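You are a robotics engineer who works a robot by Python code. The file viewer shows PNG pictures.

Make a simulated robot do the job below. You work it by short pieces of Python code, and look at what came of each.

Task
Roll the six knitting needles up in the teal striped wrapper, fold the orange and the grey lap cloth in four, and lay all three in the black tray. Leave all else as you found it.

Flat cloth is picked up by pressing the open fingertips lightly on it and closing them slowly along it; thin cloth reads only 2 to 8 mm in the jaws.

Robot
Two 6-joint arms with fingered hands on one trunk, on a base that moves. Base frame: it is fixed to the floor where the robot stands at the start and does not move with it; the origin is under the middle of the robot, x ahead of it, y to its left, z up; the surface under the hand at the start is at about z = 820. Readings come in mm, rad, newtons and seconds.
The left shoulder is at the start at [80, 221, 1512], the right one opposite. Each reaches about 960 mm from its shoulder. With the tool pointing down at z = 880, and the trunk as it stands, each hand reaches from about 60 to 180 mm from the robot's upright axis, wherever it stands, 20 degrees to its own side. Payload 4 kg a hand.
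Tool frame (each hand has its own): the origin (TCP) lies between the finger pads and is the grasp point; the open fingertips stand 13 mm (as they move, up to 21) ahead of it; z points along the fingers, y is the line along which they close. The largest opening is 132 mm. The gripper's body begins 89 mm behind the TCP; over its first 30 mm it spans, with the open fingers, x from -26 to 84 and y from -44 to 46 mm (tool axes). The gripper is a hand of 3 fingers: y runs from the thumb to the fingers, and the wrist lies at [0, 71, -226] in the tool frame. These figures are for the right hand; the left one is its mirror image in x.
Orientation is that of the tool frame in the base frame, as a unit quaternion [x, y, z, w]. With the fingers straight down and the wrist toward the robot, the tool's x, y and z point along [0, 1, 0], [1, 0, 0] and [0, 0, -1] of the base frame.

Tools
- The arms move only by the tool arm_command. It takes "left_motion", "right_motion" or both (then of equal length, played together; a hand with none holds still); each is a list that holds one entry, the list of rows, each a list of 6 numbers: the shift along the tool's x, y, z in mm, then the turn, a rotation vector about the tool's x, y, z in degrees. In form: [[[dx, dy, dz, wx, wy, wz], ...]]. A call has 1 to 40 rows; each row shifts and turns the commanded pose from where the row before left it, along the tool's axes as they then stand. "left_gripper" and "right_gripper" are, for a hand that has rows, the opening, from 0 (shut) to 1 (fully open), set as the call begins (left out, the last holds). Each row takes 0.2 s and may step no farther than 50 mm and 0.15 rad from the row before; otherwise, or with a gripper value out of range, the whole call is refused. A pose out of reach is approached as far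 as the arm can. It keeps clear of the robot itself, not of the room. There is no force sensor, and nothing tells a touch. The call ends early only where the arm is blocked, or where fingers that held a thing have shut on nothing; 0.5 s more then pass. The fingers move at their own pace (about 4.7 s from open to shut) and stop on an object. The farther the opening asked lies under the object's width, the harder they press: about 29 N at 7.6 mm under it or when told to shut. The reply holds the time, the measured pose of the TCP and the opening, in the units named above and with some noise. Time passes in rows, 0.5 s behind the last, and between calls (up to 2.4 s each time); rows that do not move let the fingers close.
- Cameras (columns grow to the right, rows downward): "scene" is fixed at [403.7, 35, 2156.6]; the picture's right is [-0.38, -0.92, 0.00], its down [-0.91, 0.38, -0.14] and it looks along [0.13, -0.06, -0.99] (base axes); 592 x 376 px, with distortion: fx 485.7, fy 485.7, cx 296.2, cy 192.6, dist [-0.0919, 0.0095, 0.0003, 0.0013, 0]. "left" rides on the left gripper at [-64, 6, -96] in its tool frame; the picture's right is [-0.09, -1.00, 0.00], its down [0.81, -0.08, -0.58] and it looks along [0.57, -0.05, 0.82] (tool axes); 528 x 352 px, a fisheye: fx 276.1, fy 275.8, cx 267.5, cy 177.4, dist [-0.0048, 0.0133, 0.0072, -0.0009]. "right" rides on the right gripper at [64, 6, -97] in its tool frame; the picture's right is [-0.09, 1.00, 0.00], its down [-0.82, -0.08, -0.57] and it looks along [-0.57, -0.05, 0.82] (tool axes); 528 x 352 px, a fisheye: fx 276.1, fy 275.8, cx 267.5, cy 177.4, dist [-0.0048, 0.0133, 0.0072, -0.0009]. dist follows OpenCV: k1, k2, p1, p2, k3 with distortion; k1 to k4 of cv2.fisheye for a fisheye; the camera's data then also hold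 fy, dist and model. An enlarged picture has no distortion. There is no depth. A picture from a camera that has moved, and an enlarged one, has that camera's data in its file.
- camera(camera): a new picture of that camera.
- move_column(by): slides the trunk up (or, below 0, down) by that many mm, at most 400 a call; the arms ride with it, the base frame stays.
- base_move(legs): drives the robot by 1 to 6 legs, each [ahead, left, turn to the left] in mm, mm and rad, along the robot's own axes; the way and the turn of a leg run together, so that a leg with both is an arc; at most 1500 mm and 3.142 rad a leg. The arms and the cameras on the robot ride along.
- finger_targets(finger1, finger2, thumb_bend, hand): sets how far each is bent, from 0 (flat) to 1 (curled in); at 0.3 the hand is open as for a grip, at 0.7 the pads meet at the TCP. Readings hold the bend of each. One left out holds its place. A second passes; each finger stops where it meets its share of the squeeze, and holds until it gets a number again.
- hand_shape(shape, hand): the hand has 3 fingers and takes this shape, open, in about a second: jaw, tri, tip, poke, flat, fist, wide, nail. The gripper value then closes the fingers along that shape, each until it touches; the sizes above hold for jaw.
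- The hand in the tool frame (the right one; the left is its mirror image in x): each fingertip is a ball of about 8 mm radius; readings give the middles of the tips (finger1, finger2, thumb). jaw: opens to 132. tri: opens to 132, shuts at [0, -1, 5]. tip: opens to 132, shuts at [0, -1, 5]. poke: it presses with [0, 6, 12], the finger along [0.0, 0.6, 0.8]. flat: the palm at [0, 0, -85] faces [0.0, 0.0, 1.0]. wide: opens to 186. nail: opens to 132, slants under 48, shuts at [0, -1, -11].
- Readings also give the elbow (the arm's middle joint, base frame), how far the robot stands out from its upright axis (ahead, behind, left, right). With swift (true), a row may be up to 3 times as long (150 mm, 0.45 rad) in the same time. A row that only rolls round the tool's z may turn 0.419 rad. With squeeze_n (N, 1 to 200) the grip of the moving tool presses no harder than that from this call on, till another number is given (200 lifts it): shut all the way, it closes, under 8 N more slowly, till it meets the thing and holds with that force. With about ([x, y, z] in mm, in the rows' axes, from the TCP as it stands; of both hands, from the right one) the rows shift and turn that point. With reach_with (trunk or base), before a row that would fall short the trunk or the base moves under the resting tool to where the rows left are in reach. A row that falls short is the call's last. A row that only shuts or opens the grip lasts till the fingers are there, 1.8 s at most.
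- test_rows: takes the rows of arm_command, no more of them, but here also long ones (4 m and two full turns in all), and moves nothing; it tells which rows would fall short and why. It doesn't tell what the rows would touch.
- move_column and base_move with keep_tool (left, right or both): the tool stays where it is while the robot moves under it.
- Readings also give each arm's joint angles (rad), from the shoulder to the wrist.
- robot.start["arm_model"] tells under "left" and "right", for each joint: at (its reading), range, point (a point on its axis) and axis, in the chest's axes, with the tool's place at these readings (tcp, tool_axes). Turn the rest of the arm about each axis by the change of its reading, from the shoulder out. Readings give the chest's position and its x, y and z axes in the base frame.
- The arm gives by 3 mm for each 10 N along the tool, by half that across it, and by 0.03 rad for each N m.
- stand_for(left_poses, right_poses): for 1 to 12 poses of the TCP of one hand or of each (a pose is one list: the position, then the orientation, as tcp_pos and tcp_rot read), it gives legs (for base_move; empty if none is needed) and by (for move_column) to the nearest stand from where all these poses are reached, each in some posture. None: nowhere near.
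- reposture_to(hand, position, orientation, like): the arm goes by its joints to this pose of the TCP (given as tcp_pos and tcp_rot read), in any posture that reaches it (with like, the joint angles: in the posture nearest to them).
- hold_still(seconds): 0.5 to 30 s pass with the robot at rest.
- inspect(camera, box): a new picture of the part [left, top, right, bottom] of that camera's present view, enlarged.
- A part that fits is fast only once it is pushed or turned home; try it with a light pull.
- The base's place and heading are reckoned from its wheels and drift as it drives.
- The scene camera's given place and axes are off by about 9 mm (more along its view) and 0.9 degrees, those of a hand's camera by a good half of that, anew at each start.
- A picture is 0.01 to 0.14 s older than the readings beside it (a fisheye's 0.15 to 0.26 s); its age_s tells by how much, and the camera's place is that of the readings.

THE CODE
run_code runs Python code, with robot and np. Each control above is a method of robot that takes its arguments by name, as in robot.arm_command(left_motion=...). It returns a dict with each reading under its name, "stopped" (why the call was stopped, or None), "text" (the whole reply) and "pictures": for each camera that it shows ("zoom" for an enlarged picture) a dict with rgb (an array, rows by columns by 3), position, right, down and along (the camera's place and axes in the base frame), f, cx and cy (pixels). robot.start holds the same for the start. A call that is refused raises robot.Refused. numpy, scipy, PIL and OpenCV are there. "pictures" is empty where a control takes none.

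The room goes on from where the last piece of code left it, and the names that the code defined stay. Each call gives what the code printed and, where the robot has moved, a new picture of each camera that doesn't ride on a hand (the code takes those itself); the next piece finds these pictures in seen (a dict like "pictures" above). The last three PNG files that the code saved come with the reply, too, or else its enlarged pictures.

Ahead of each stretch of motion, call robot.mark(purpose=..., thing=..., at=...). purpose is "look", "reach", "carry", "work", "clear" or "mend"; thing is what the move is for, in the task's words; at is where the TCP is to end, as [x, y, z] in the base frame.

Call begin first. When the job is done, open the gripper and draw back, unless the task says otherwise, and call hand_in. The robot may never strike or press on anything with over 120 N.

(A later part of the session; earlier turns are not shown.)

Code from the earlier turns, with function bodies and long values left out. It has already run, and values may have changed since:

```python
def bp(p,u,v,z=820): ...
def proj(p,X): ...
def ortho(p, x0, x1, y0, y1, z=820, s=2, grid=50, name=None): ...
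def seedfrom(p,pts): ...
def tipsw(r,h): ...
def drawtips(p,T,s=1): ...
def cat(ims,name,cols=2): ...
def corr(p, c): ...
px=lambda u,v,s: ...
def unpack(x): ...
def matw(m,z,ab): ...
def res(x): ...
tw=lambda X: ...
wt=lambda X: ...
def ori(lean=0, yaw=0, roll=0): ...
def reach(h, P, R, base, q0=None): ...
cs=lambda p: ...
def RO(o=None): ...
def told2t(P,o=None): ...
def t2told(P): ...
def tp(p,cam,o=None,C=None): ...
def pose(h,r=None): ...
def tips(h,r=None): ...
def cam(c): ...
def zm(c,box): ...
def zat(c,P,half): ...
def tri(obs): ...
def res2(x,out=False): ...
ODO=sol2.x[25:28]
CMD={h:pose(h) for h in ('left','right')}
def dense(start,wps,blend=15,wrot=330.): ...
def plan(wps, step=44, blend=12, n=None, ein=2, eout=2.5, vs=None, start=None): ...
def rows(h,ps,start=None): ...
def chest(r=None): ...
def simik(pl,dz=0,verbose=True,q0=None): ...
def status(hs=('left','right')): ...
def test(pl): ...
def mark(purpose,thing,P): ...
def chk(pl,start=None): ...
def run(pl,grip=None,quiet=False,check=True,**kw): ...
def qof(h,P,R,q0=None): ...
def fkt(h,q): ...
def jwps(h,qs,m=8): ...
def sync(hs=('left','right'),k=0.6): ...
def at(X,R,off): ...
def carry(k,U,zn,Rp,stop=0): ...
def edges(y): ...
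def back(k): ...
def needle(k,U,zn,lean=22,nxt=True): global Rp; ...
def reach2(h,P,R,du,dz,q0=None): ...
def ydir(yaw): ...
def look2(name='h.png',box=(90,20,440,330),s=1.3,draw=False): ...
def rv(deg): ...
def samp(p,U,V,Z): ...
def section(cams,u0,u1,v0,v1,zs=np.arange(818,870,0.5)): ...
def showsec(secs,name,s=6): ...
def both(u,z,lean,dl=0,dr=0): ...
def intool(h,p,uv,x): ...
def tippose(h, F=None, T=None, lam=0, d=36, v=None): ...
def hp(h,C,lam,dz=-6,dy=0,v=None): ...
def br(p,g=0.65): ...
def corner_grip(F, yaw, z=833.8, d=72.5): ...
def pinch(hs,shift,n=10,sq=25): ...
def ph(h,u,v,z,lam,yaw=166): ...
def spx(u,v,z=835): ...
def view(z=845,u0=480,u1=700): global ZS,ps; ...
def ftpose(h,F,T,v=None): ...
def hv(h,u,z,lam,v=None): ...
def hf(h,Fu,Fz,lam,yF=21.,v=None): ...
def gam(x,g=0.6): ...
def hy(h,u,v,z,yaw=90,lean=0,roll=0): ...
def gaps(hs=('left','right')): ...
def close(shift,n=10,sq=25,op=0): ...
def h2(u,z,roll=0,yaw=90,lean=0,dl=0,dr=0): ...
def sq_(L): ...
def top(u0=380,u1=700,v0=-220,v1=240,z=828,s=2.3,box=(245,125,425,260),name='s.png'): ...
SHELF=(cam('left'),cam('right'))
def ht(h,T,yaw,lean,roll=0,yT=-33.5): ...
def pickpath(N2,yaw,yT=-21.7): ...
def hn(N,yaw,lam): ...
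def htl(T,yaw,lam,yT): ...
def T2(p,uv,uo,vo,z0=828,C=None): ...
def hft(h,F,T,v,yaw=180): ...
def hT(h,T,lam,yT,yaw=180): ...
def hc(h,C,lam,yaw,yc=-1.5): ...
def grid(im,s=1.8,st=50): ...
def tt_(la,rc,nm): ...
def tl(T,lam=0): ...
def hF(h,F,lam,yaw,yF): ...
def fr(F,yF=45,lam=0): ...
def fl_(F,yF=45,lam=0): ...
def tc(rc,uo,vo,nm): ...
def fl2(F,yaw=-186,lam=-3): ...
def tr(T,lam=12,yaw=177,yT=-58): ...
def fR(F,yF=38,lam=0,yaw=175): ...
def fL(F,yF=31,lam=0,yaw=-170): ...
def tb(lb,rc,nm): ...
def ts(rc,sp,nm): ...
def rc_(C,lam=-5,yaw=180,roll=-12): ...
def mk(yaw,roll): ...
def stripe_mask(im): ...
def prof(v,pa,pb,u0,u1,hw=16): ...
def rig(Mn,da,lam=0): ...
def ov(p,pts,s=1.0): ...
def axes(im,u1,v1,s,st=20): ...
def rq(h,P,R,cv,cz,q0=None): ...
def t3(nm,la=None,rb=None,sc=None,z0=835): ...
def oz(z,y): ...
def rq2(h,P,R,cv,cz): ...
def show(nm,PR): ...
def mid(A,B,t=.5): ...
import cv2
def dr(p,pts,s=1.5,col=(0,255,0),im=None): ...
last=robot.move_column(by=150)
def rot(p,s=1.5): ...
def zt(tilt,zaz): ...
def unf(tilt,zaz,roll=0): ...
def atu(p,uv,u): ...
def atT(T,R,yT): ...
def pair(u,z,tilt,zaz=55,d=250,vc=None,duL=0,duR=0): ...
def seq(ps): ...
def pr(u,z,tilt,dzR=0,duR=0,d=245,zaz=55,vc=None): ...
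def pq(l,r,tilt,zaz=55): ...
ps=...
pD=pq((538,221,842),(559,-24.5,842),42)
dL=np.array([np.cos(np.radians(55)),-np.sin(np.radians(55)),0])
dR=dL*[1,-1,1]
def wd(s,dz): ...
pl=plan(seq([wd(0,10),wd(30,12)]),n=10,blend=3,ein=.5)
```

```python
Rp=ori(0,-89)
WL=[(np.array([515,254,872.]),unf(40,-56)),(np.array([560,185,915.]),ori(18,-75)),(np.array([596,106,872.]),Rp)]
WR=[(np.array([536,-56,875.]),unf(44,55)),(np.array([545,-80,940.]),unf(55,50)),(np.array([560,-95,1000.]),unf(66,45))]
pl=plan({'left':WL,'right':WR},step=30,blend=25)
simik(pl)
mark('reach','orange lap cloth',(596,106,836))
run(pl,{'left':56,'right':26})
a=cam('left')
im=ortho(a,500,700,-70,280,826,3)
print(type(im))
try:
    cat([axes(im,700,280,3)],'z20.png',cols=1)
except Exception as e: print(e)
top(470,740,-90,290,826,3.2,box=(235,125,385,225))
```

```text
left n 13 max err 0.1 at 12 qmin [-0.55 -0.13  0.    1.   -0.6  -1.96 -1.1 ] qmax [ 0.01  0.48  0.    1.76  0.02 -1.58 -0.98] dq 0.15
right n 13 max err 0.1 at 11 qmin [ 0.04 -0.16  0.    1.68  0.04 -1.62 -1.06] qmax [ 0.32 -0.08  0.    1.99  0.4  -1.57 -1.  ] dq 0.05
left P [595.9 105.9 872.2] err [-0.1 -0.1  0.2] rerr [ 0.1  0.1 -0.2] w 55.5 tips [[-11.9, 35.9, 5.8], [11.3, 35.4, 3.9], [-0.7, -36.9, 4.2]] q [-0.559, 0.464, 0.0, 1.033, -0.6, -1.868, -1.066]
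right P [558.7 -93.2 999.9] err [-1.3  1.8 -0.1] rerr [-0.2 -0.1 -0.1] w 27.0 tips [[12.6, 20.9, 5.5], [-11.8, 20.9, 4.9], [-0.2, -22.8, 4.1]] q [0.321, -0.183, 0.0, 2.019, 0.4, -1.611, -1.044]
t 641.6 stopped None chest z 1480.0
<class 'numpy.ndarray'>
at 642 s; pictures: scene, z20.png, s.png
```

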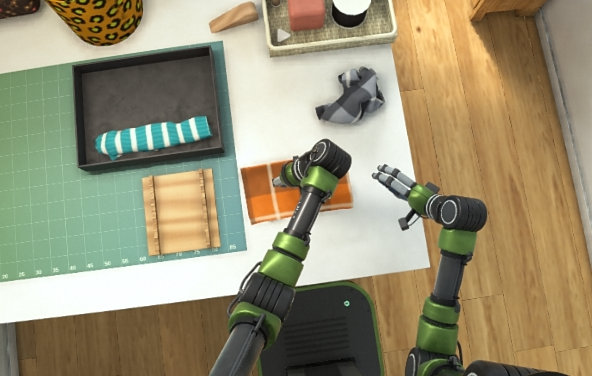

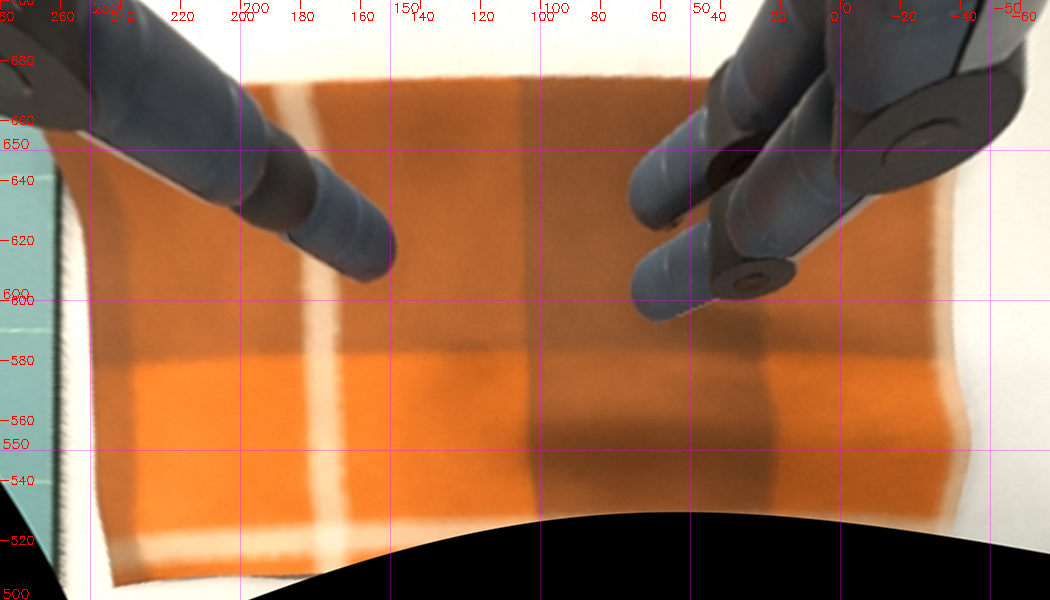

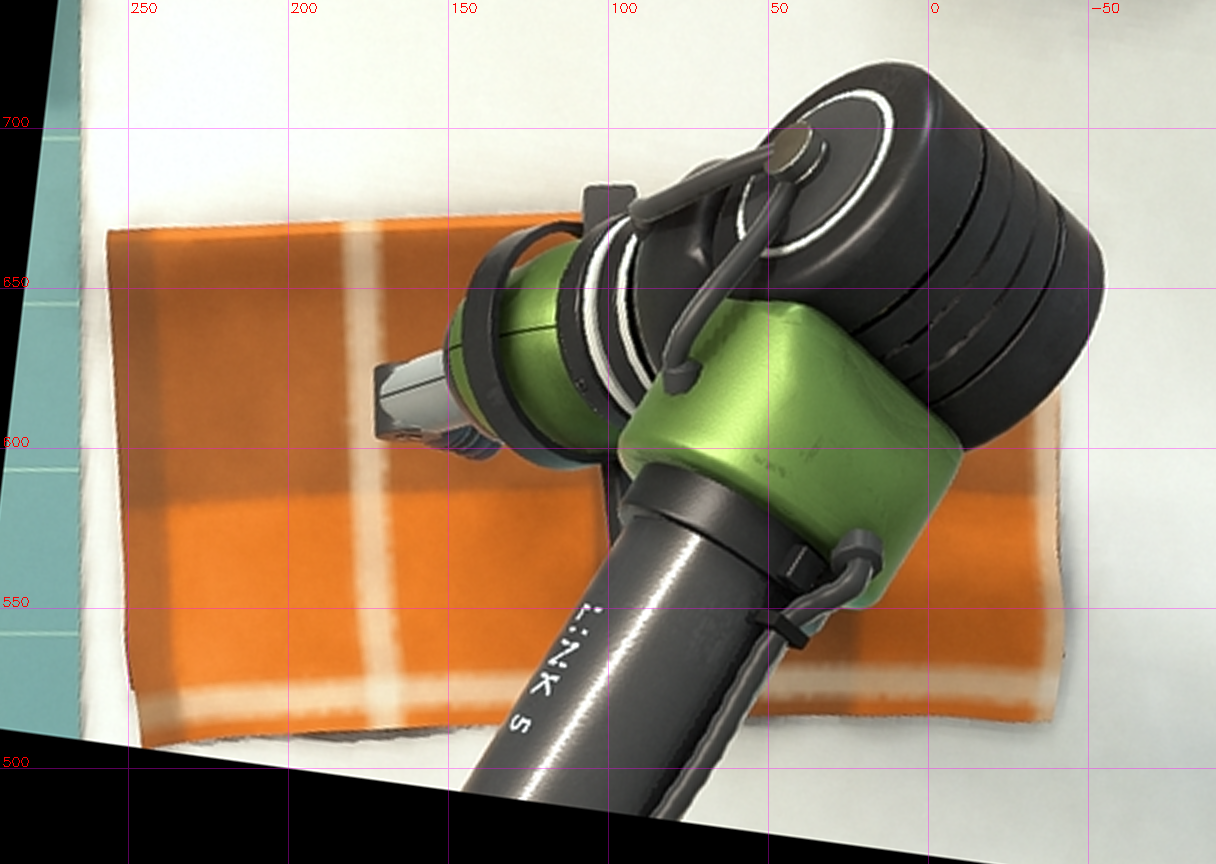

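```python
pl=plan({'left':[(np.array([595,106,834.8]),Rp)]},n=5)
run(pl)
pl={'left':[CMD['left']]*11}
run(pl,{'left':0},squeeze_n=20)
print(gaps(['left']))
a=cam('left')
cat([rot(a,2)],'z21.png',cols=1)
top(470,740,-90,290,826,3.2,box=(235,125,385,225))
```

```text
left P [595.1 105.5 836. ] err [ 0.1 -0.5  1.2] rerr [ 0.   0.  -0.2] w 55.5 tips [[-11.9, 35.9, 5.8], [11.3, 35.4, 3.9], [-0.7, -36.9, 4.2]] q [-0.56, 0.497, 0.0, 0.869, -0.581, -1.759, -0.991]
t 643.0 stopped None chest z 1480.1
left P [595.2 106.  836.8] err [ 0.2 -0.   2. ] rerr [ 0.2  0.  -0.2] w 0.0 tips [[-11.8, 5.8, 6.4], [11.3, 6.2, 6.6], [-0.4, -9.9, 4.9]] q [-0.56, 0.499, 0.0, 0.871, -0.583, -1.761, -0.991]
t 648.0 stopped None chest z 1480.0
{'left': (np.float64(15.7), np.float64(16.1))}
at 648 s; pictures: scene, z21.png, s.png
```

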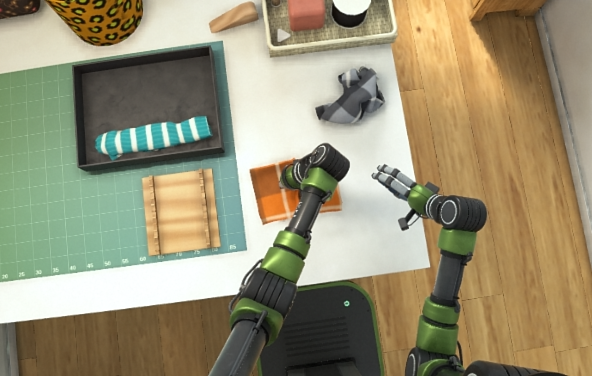

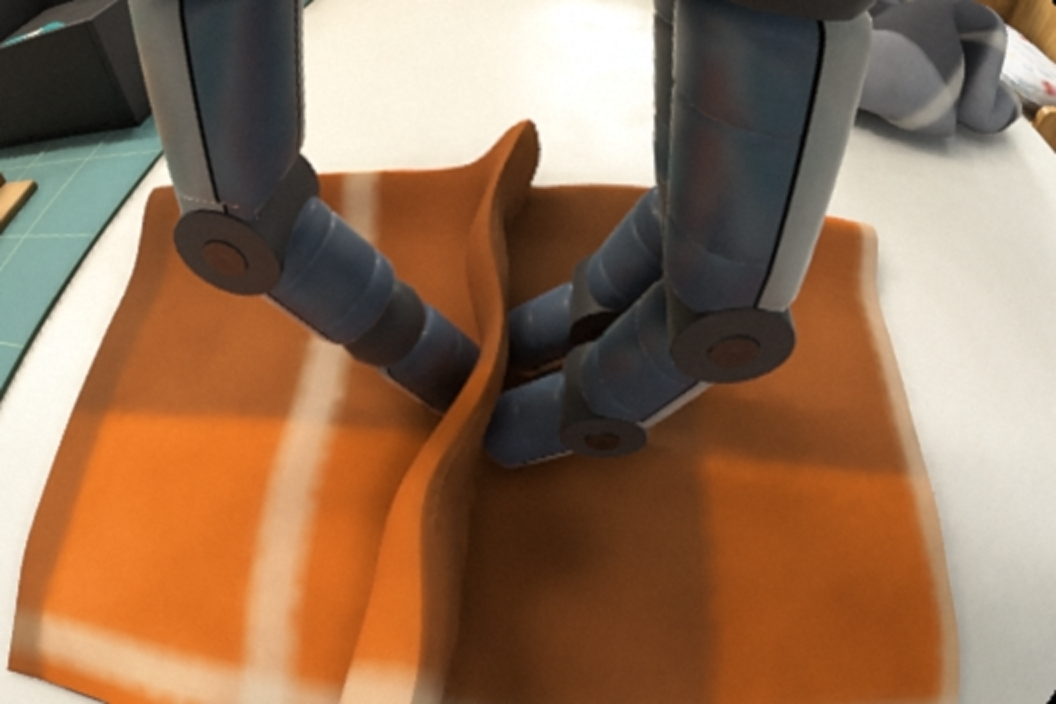

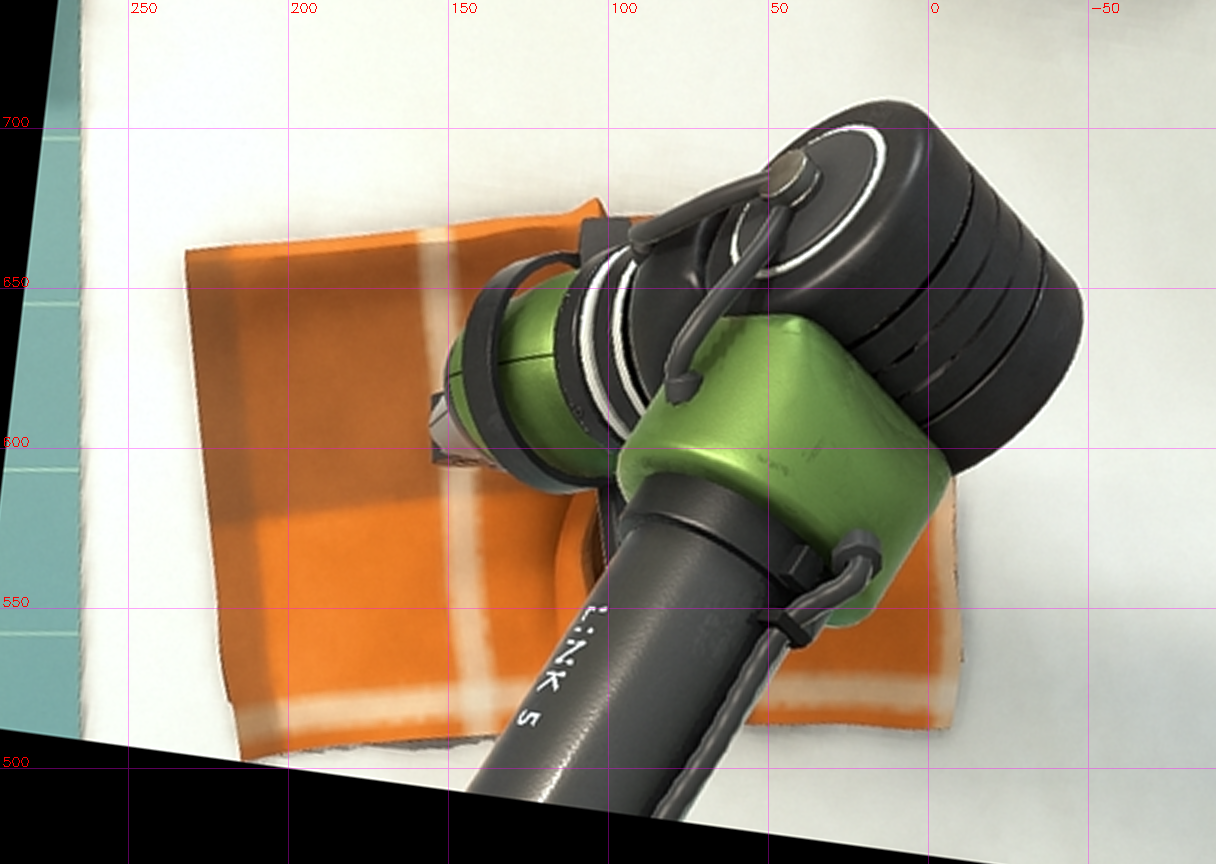

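```python
WL=[(np.array([595,108,885.]),ori(0,-93)),(np.array([600,125,945.]),ori(0,-114)),(np.array([610,160,995.]),ori(0,-150)),(np.array([620,190,1040.]),ori(0,-180))]
pl=plan({'left':WL},step=18,blend=15)
r=simik(pl)
mark('work','orange lap cloth',WL[-1][0])
run(pl)
print(gaps(['left']))
a=cam('left'); b=cam('right'); S2=zat('scene',(620,190,980),45)
cat([rot(a,1.6),cv2.resize(S2['rgb'],None,fx=1.4,fy=1.4)],'z22.png')
b=zat('right',(620,190,980),90)
cat([cv2.resize(np.rot90(b['rgb'],1),None,fx=1.5,fy=1.5)],'z23.png',cols=1)
```

```text
left n 33 max err 0.1 at 31 qmin [-0.56  0.22  0.    0.86 -0.71 -1.85 -2.88] qmax [-0.31  0.51  0.    1.88 -0.2  -1.43 -1.  ] dq 0.09
left P [ 620.2  189.2 1040. ] err [ 0.2 -0.8 -0. ] rerr [-0.2  0.3  0.2] w 0.0 tips [[-11.8, 7.8, 5.9], [11.3, 6.2, 6.6], [-0.6, -8.0, 3.5]] q [-0.311, 0.222, 0.0, 1.894, -0.199, -1.445, -2.868]
t 655.0 stopped None chest z 1480.0
{'left': (np.float64(15.8), np.float64(14.2))}
at 655 s; pictures: scene, z22.png, z23.png
```

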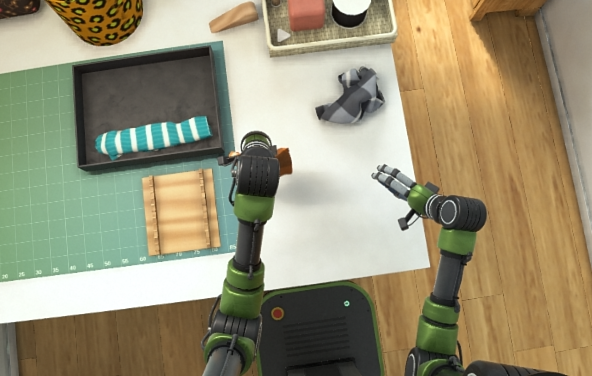

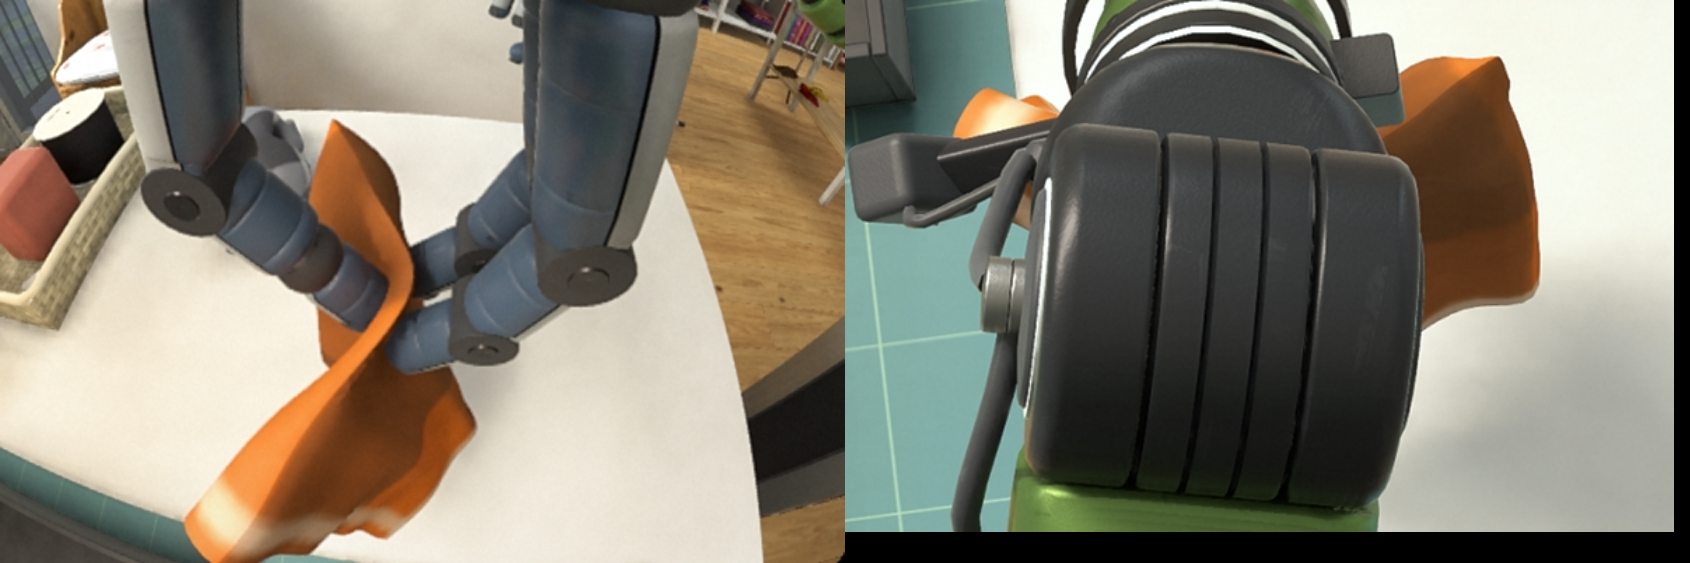

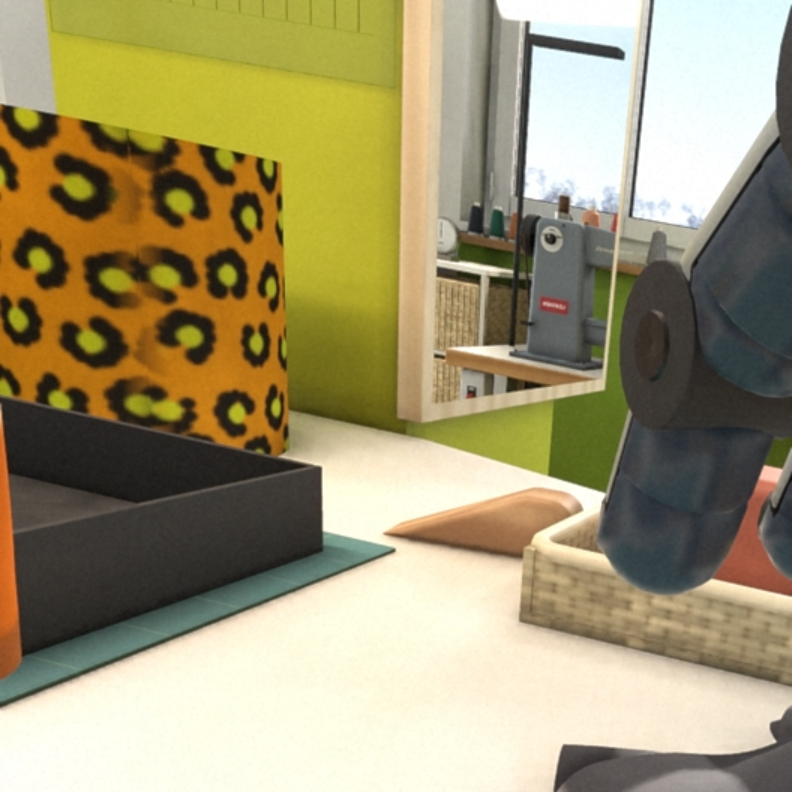

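```python
top(700,1040,280,710,830,2.6,box=(55,35,235,185))
def rq3(h,P,R,cu,cv,cz): return rq2(h,np.array(P,float)-[cu-62,0,0],R,cv,cz)
for cz in (1310,1340,1370):
    print(cz,'right',rq2('right',CMD['right'][0],CMD['right'][1],105,cz),'left',rq2('left',CMD['left'][0],CMD['left'][1],105,cz))
    for cu,cv in ((142,490),(142,510)):
      o=[]
      for P,l in (((980,587,1000),8),((985,587,950),8),((920,587,895),14),((862,587,862),20)):
        e,q=rq3('left',P,ori(-l,-180),cu,cv,cz); o.append('%.1f q4 %.2f q6 %.2f q7 %.2f'%(e,q[3],q[5],q[6]))
      print('  ',cu,cv,' | '.join(o))
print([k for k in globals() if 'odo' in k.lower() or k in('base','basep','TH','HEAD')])
```

```text
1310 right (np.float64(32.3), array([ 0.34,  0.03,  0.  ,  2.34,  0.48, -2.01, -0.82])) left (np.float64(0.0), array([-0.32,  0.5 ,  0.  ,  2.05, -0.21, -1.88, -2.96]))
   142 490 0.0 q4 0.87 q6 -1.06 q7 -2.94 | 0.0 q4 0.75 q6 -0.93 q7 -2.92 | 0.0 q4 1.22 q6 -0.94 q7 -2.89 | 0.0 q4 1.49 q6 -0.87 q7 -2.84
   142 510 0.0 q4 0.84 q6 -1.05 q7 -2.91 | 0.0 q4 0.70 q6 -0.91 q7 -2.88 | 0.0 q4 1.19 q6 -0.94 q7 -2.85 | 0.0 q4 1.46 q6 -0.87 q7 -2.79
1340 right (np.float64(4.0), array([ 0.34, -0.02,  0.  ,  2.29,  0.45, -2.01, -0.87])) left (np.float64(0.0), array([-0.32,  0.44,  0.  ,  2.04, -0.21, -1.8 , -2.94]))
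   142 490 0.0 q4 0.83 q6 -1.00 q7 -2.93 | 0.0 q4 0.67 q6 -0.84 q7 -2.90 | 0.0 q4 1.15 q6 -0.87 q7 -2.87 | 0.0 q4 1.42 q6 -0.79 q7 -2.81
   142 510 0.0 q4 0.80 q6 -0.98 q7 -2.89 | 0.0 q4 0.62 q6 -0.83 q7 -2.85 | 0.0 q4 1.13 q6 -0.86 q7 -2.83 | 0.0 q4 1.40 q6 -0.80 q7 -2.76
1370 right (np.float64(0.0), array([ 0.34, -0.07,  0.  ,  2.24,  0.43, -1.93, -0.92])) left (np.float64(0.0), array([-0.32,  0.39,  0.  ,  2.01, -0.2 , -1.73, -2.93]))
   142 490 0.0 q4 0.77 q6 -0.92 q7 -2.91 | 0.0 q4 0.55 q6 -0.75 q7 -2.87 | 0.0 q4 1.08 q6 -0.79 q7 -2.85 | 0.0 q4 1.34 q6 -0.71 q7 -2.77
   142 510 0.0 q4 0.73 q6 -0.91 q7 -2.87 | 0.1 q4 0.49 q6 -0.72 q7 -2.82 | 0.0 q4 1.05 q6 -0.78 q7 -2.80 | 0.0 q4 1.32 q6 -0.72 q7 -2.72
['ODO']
at 655 s; pictures: s.png
```

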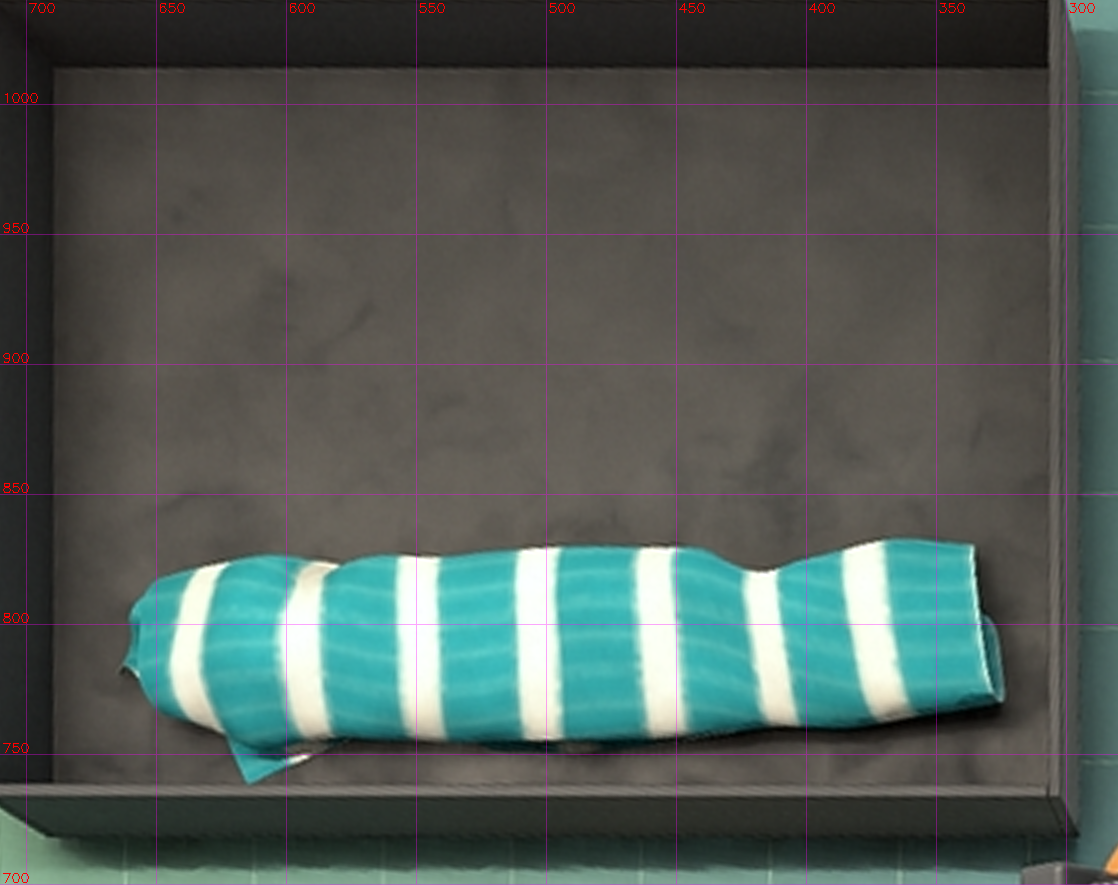

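```python
mark('carry','orange lap cloth',(862,587,862))
last=robot.move_column(by=-105,keep_tool='both'); print(last['stopped'])
last=robot.base_move(legs=[[76,385,0]]); print(last['stopped'])
CMD['left']=pose('left'); CMD['right']=pose('right')
status(); print(gaps(['left'])); print(ODO)
a=cam('left')
cat([rot(a,1.8)],'z24.png',cols=1)
```

```text
None
None
left P [ 695.9  575.4 1040.1] err [0. 0. 0.] rerr [0. 0. 0.] w 0.0 tips [[-11.8, 7.8, 5.9], [11.3, 6.2, 6.6], [-0.6, -8.0, 3.5]] q [-0.314, 0.372, 0.0, 2.025, -0.202, -1.721, -2.93]
right P [635.9 293.1 999.9] err [0. 0. 0.] rerr [0. 0. 0.] w 27.0 tips [[12.6, 20.9, 5.5], [-11.8, 20.9, 4.9], [-0.2, -22.8, 4.1]] q [0.321, -0.093, 0.0, 2.248, 0.424, -1.904, -0.915]
t 660.9 stopped None chest z 1377.0
{'left': (np.float64(15.8), np.float64(14.2))}
[-1.76  2.58  0.  ]
at 661 s; pictures: scene, z24.png
```

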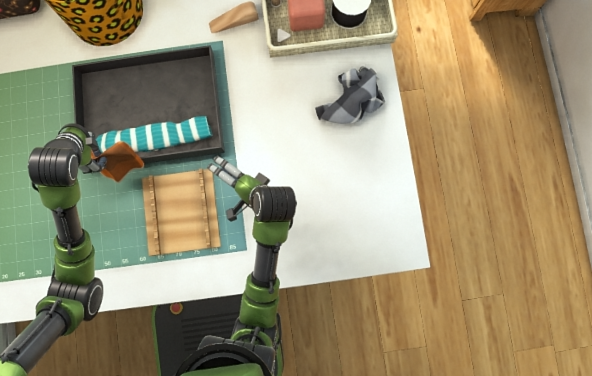

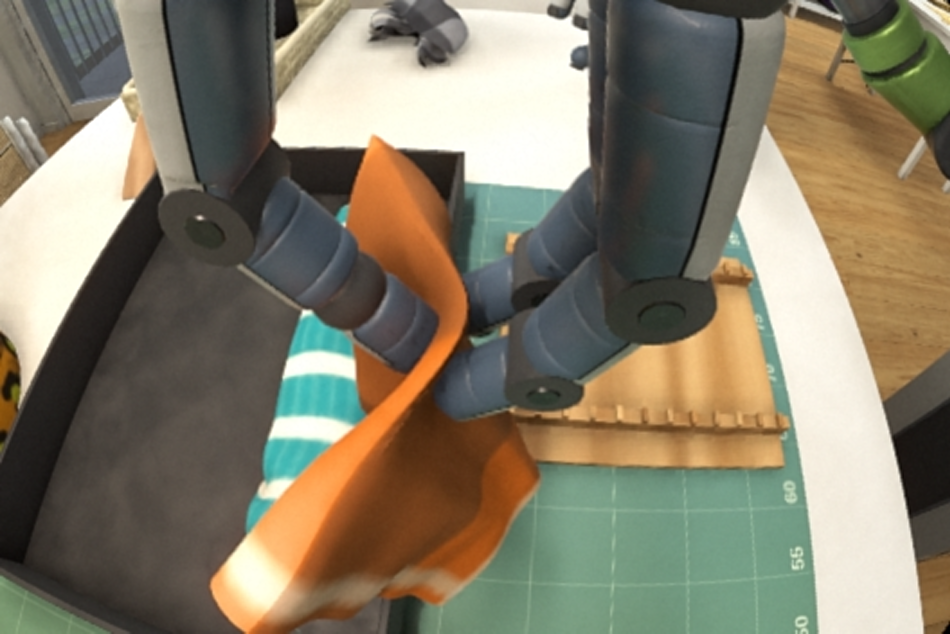

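```python
rimP=[(720,296,882),(724,300,882),(1019,296,882),(720,500,882),(720,600,882),(1015,500,882),(1015,600,882),(1015,691,882),(1015,691,828),(1015,600,828),(900,691,828)]
im=dr(a,rimP,s=2)
S2=zat('scene',(696,560,980),36)
cat([im[::-1,::-1].copy(),grid(S2['rgb'],1.3)],'z25.png')
```

```text
at 662 s; pictures: none, as the robot has not moved
```

```python
cat([im],'z25a.png',cols=1); cat([grid(S2['rgb'],1.8)],'z25b.png',cols=1)
```

```text
at 662 s; pictures: z25a.png, z25b.png
```

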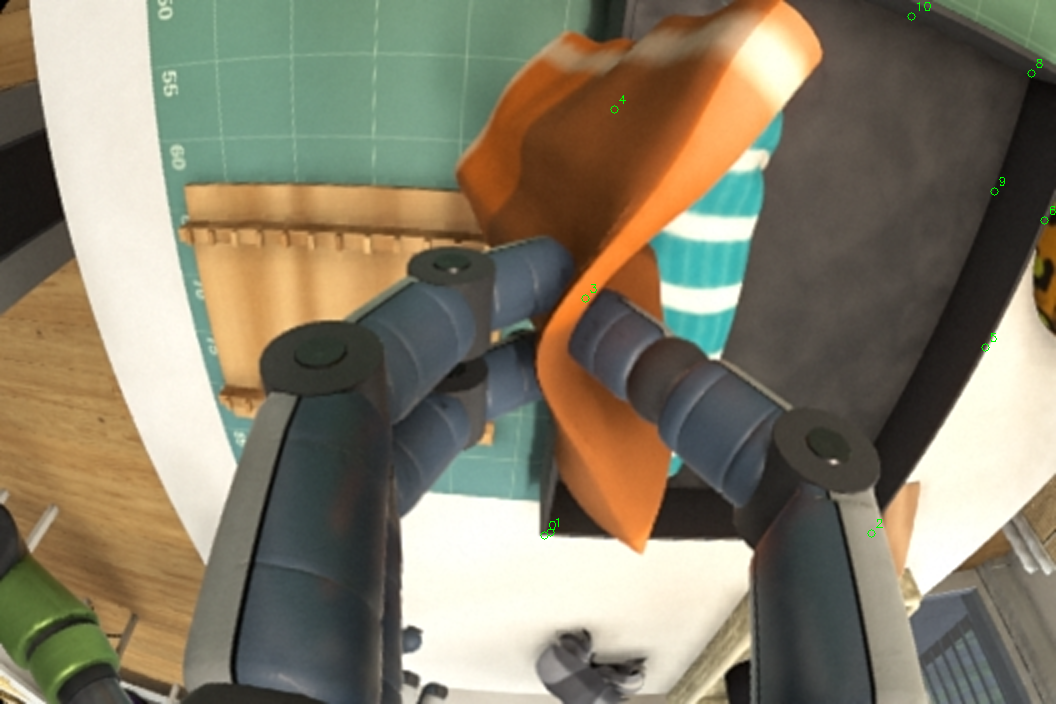

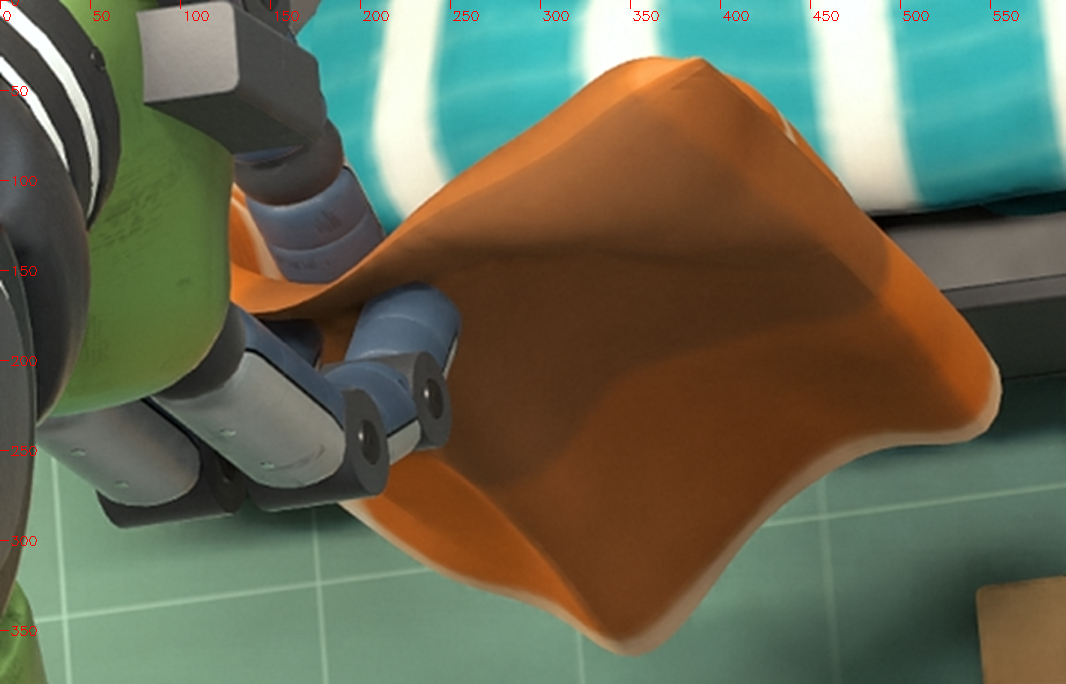

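```python
print('pleat',tri([(a,(229,86)),(S2,(350,362))]))
print('ridge right end',tri([(a,(320.5,276)),(S2,(391,33))]))
print('near half right corner',[bp(S2,553,215,z) for z in (905,920)])
print('near half left corner',[bp(a,285,16,z) for z in (910,920,930)])
print('ridge left end',[bp(a,405,20,z) for z in (1040,1050,1060)])
print('far half',[bp(a,328,125,z) for z in (910,920)],[bp(a,330,165,z) for z in (910,920)])
print('rim u',bp(a,272,266,882),bp(a,492,174,882),bp(a,515,36,828))
```

```text
pleat (array([654.95, 572.07, 916.24]), [np.float64(0.047022737073178486), np.float64(0.13061871409196005)])
ridge right end (array([ 724.53,  507.05, 1045.92]), [np.float64(0.19261508327414897), np.float64(0.5350418979834712)])
near half right corner [array([698.08, 504.73, 905.  ]), array([694.24, 500.37, 920.  ])]
near half left corner [array([694.63, 633.5 , 910.  ]), array([694.08, 633.62, 920.  ]), array([693.52, 633.74, 930.  ])]
ridge left end [array([ 730.42,  642.25, 1040.  ]), array([ 725.48,  641.64, 1050.  ]), array([ 720.54,  641.02, 1060.  ])]
far half [array([744.87, 542.88, 910.  ]), array([742.11, 546.97, 920.  ])] [array([755.77, 500.8 , 910.  ]), array([752.54, 506.74, 920.  ])]
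rim u [719.84 299.05 882.  ] [1015.67  498.48  882.  ] [1014.33  690.82  828.  ]
at 662 s; pictures: none, as the robot has not moved
```

```python
WL=[(np.array([850,583,1040.]),ori(-14,-180)),(np.array([915,585,985.]),ori(-28,-180))]
pl=plan({'left':WL},step=24,blend=30)
simik(pl)
run(pl)
print(gaps(['left']))
a=cam('left'); S2=zat('scene',(935,585,900),42)
cat([grid(a['rgb'],1.8)],'z26a.png',cols=1); cat([grid(S2['rgb'],1.8)],'z26b.png',cols=1)
```

```text
left n 13 max err 0.2 at 1 qmin [-0.31  0.38  0.    1.41 -0.3  -1.7  -2.94] qmax [-0.23  0.53  0.    1.99 -0.2  -0.77 -2.84] dq 0.12
left P [915.1 584.3 984.9] err [ 0.1 -0.7 -0.1] rerr [ 0.1 -0.2  0.1] w 0.0 tips [[-11.8, 7.8, 5.9], [11.3, 6.2, 6.6], [-0.6, -8.0, 3.5]] q [-0.229, 0.496, 0.0, 1.438, -0.305, -0.775, -2.836]
t 665.6 stopped None chest z 1377.0
{'left': (np.float64(15.8), np.float64(14.2))}
at 666 s; pictures: scene, z26a.png, z26b.png
```

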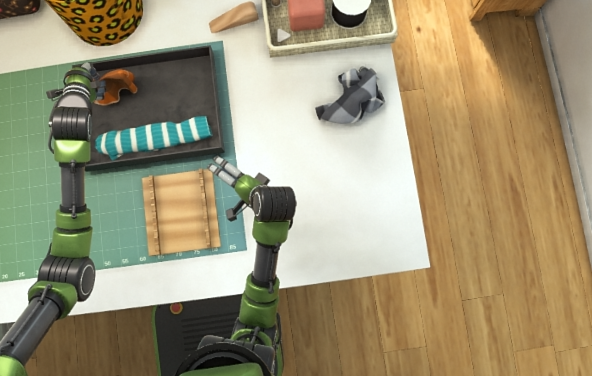

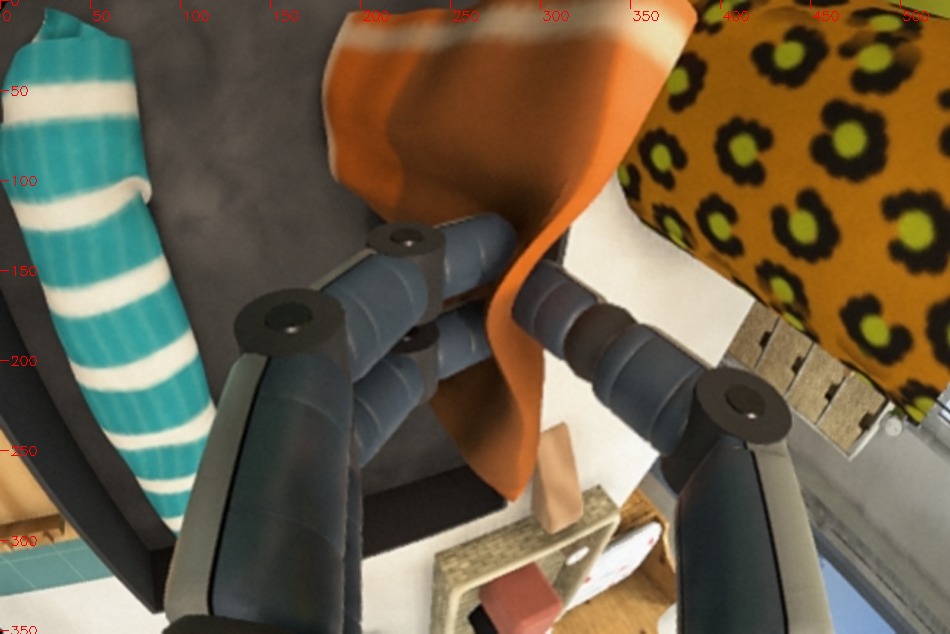

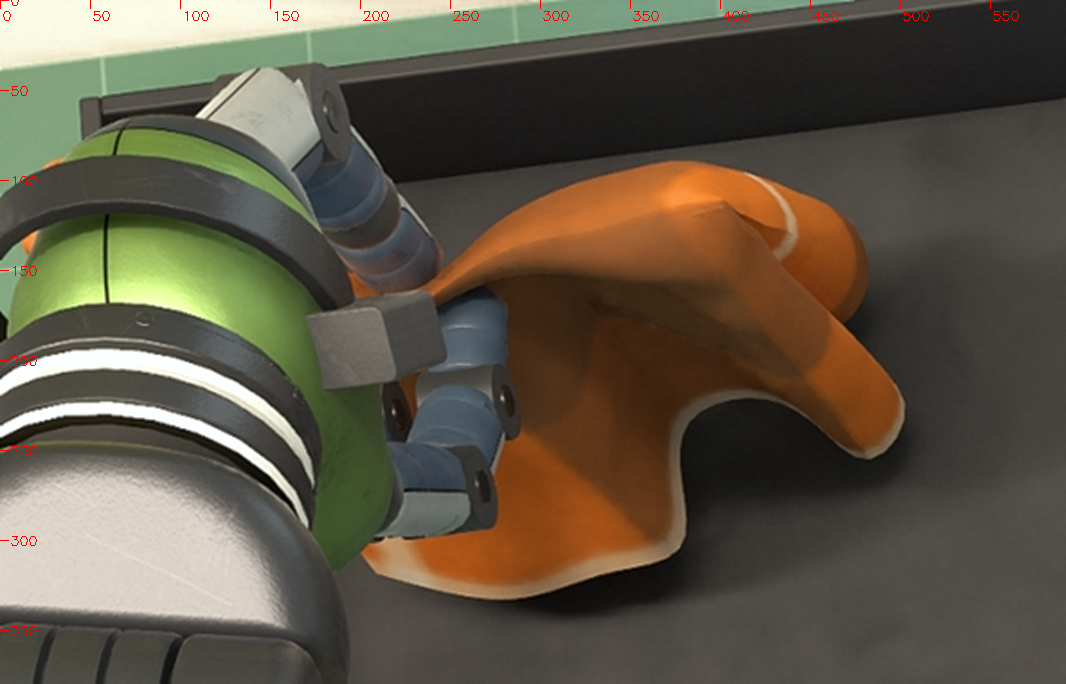

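```python
print(tri([(a,(187,101)),(S2,(377,300))]), tri([(a,(192,8)),(S2,(205,310))]))
for uv in ((205,310),(275,332),(377,300),(410,220),(490,252),(480,140),(400,90)): print(uv,bp(S2,*uv,858))
for l in (0,5,10,15):
    print(l,rq3('left',(995,585,975),ori(-l,-180),138,490,1377),rq3('left',(990,585,950),ori(-l,-180),138,490,1377)[0])
```

```text
(array([902.24, 573.32, 858.88]), [np.float64(0.36944255110503166), np.float64(1.0262293086246497)]) (array([905.9 , 645.57, 859.43]), [np.float64(0.9244680715564096), np.float64(2.5679668654337897)])
(205, 310) [909.01 645.31 858.  ]
(275, 332) [895.44 616.93 858.  ]
(377, 300) [903.66 573.45 858.  ]
(410, 220) [936.92 556.86 858.  ]
(490, 252) [918.31 524.65 858.  ]
(480, 140) [968.34 524.63 858.  ]
(400, 90) [995.16 556.37 858.  ]
0 (np.float64(22.7), array([-0.17,  1.03,  0.  ,  0.6 , -0.13, -0.92, -2.93])) 24.6
5 (np.float64(7.9), array([-0.18,  1.38,  0.  ,  0.03, -0.25, -0.48, -2.8 ])) 9.8
10 (np.float64(0.1), array([-0.18,  1.05,  0.  ,  0.51, -0.21, -0.71, -2.86])) 0.1
15 (np.float64(0.0), array([-0.19,  0.94,  0.  ,  0.71, -0.24, -0.71, -2.85])) 0.0
at 666 s; pictures: none, as the robot has not moved
```

```python
WL=[(np.array([1002,584,978.]),ori(-20,-180)),(np.array([998,584,957.]),ori(-20,-180)),(np.array([962,584,942.]),ori(-22,-180)),(np.array([915,584,903.]),ori(-24,-180)),(np.array([872,584,868.]),ori(-26,-180))]
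pl=plan({'left':WL},step=13,blend=7)
simik(pl)
run(pl)
print(gaps(['left']))
a=cam('left'); S2=zat('scene',(925,585,850),45)
cat([rot(a,1.8)],'z27a.png',cols=1); cat([grid(S2['rgb'],1.8)],'z27b.png',cols=1)
```

```text
left n 23 max err 0.2 at 0 qmin [-0.24  0.37  0.    0.76 -0.41 -0.77 -2.85] qmax [-0.19  0.88  0.    1.4  -0.26 -0.57 -2.7 ] dq 0.11
left P [872.  583.3 868.2] err [ 0.  -0.7  0.2] rerr [-0.1  0.1  0.2] w 0.0 tips [[-11.8, 7.8, 5.9], [11.3, 6.2, 6.6], [-0.6, -8.0, 3.5]] q [-0.246, 0.356, 0.0, 1.333, -0.41, -0.586, -2.69]
t 671.6 stopped None chest z 1377.1
{'left': (np.float64(15.8), np.float64(14.2))}
at 672 s; pictures: scene, z27a.png, z27b.png
```

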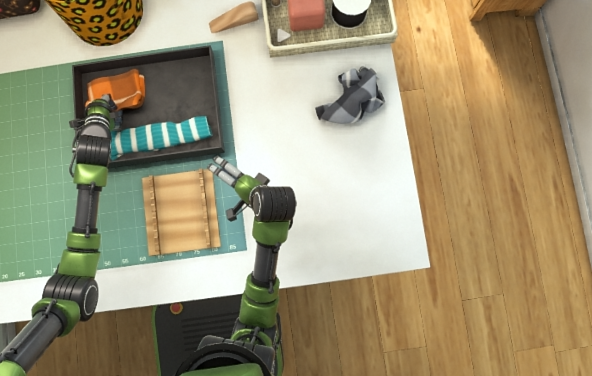

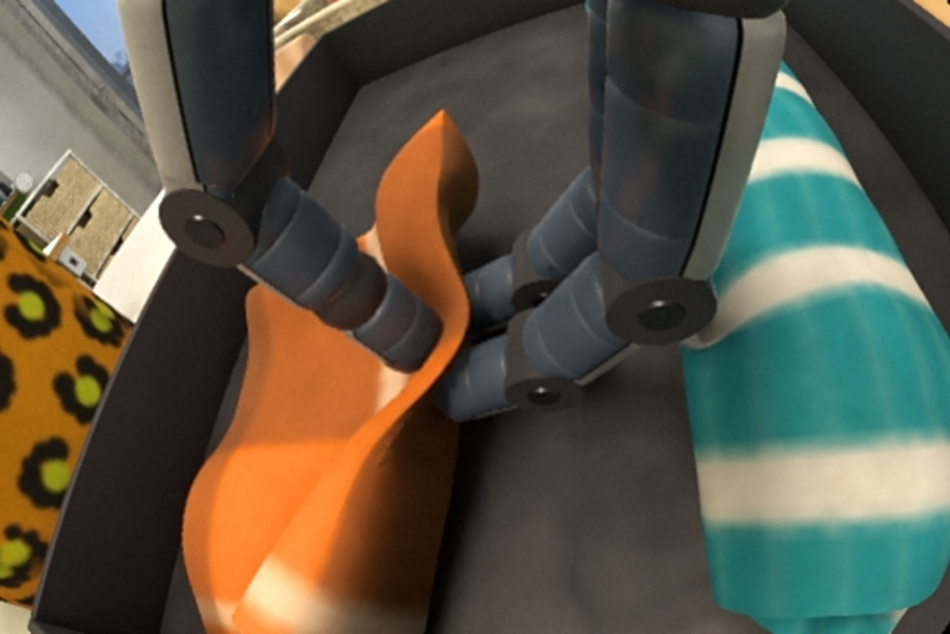

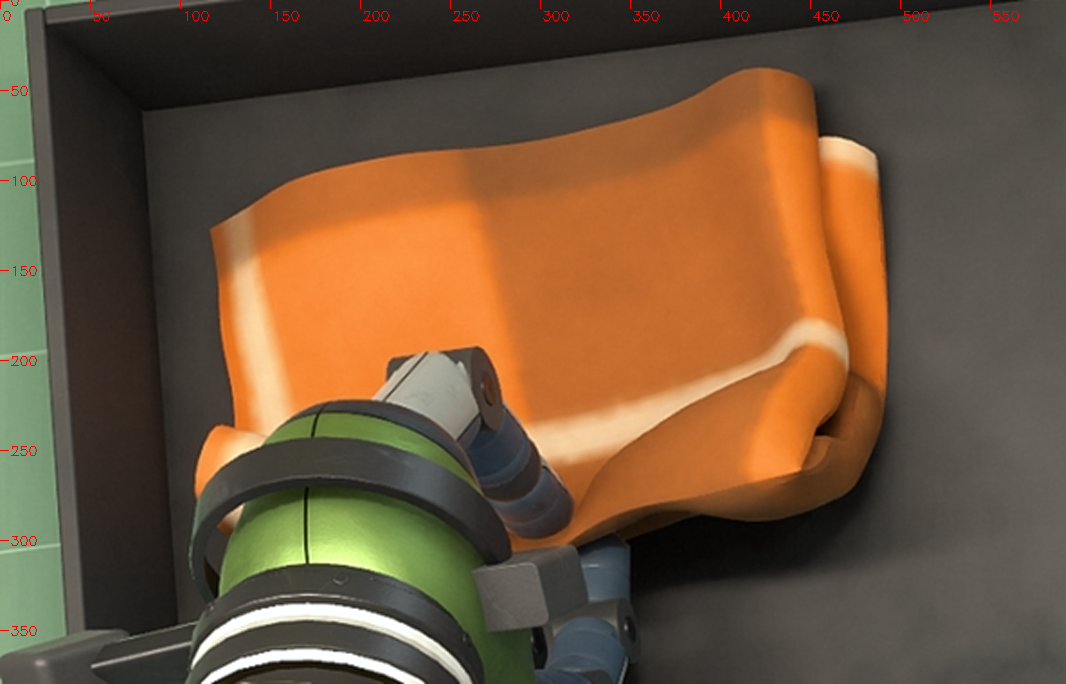

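```python
WL=[(np.array([869,583,884.]),ori(-44,-180)),(np.array([868,582,897.]),ori(-60,-180))]
pl=plan({'left':WL},blend=5)
simik(pl)
run(pl)
print(gaps(['left']))
a=cam('left'); S2=zat('scene',(925,585,850),45); b=zat('right',(920,585,850),60)
cat([rot(a,1.7),cv2.resize(np.rot90(b['rgb'],1),None,fx=1.4,fy=1.4)],'z28a.png'); cat([grid(S2['rgb'],1.8)],'z28b.png',cols=1)
```

```text
left n 7 max err 0.0 at 4 qmin [-0.28  0.19  0.    1.29 -2.32 -0.54 -2.67] qmax [-0.24  0.35  0.    1.37 -0.44 -0.28 -0.83] dq 0.6
left P [867.4 581.4 896.6] err [-0.6 -0.6 -0.4] rerr [0.3 0.2 0.1] w 0.0 tips [[-11.8, 7.8, 5.9], [11.3, 6.2, 6.6], [-0.6, -8.0, 3.5]] q [-0.291, 0.175, 0.0, 1.316, -2.293, -0.384, -0.867]
t 673.7 stopped None chest z 1377.0
{'left': (np.float64(15.8), np.float64(14.2))}
at 674 s; pictures: scene, z28a.png, z28b.png
```

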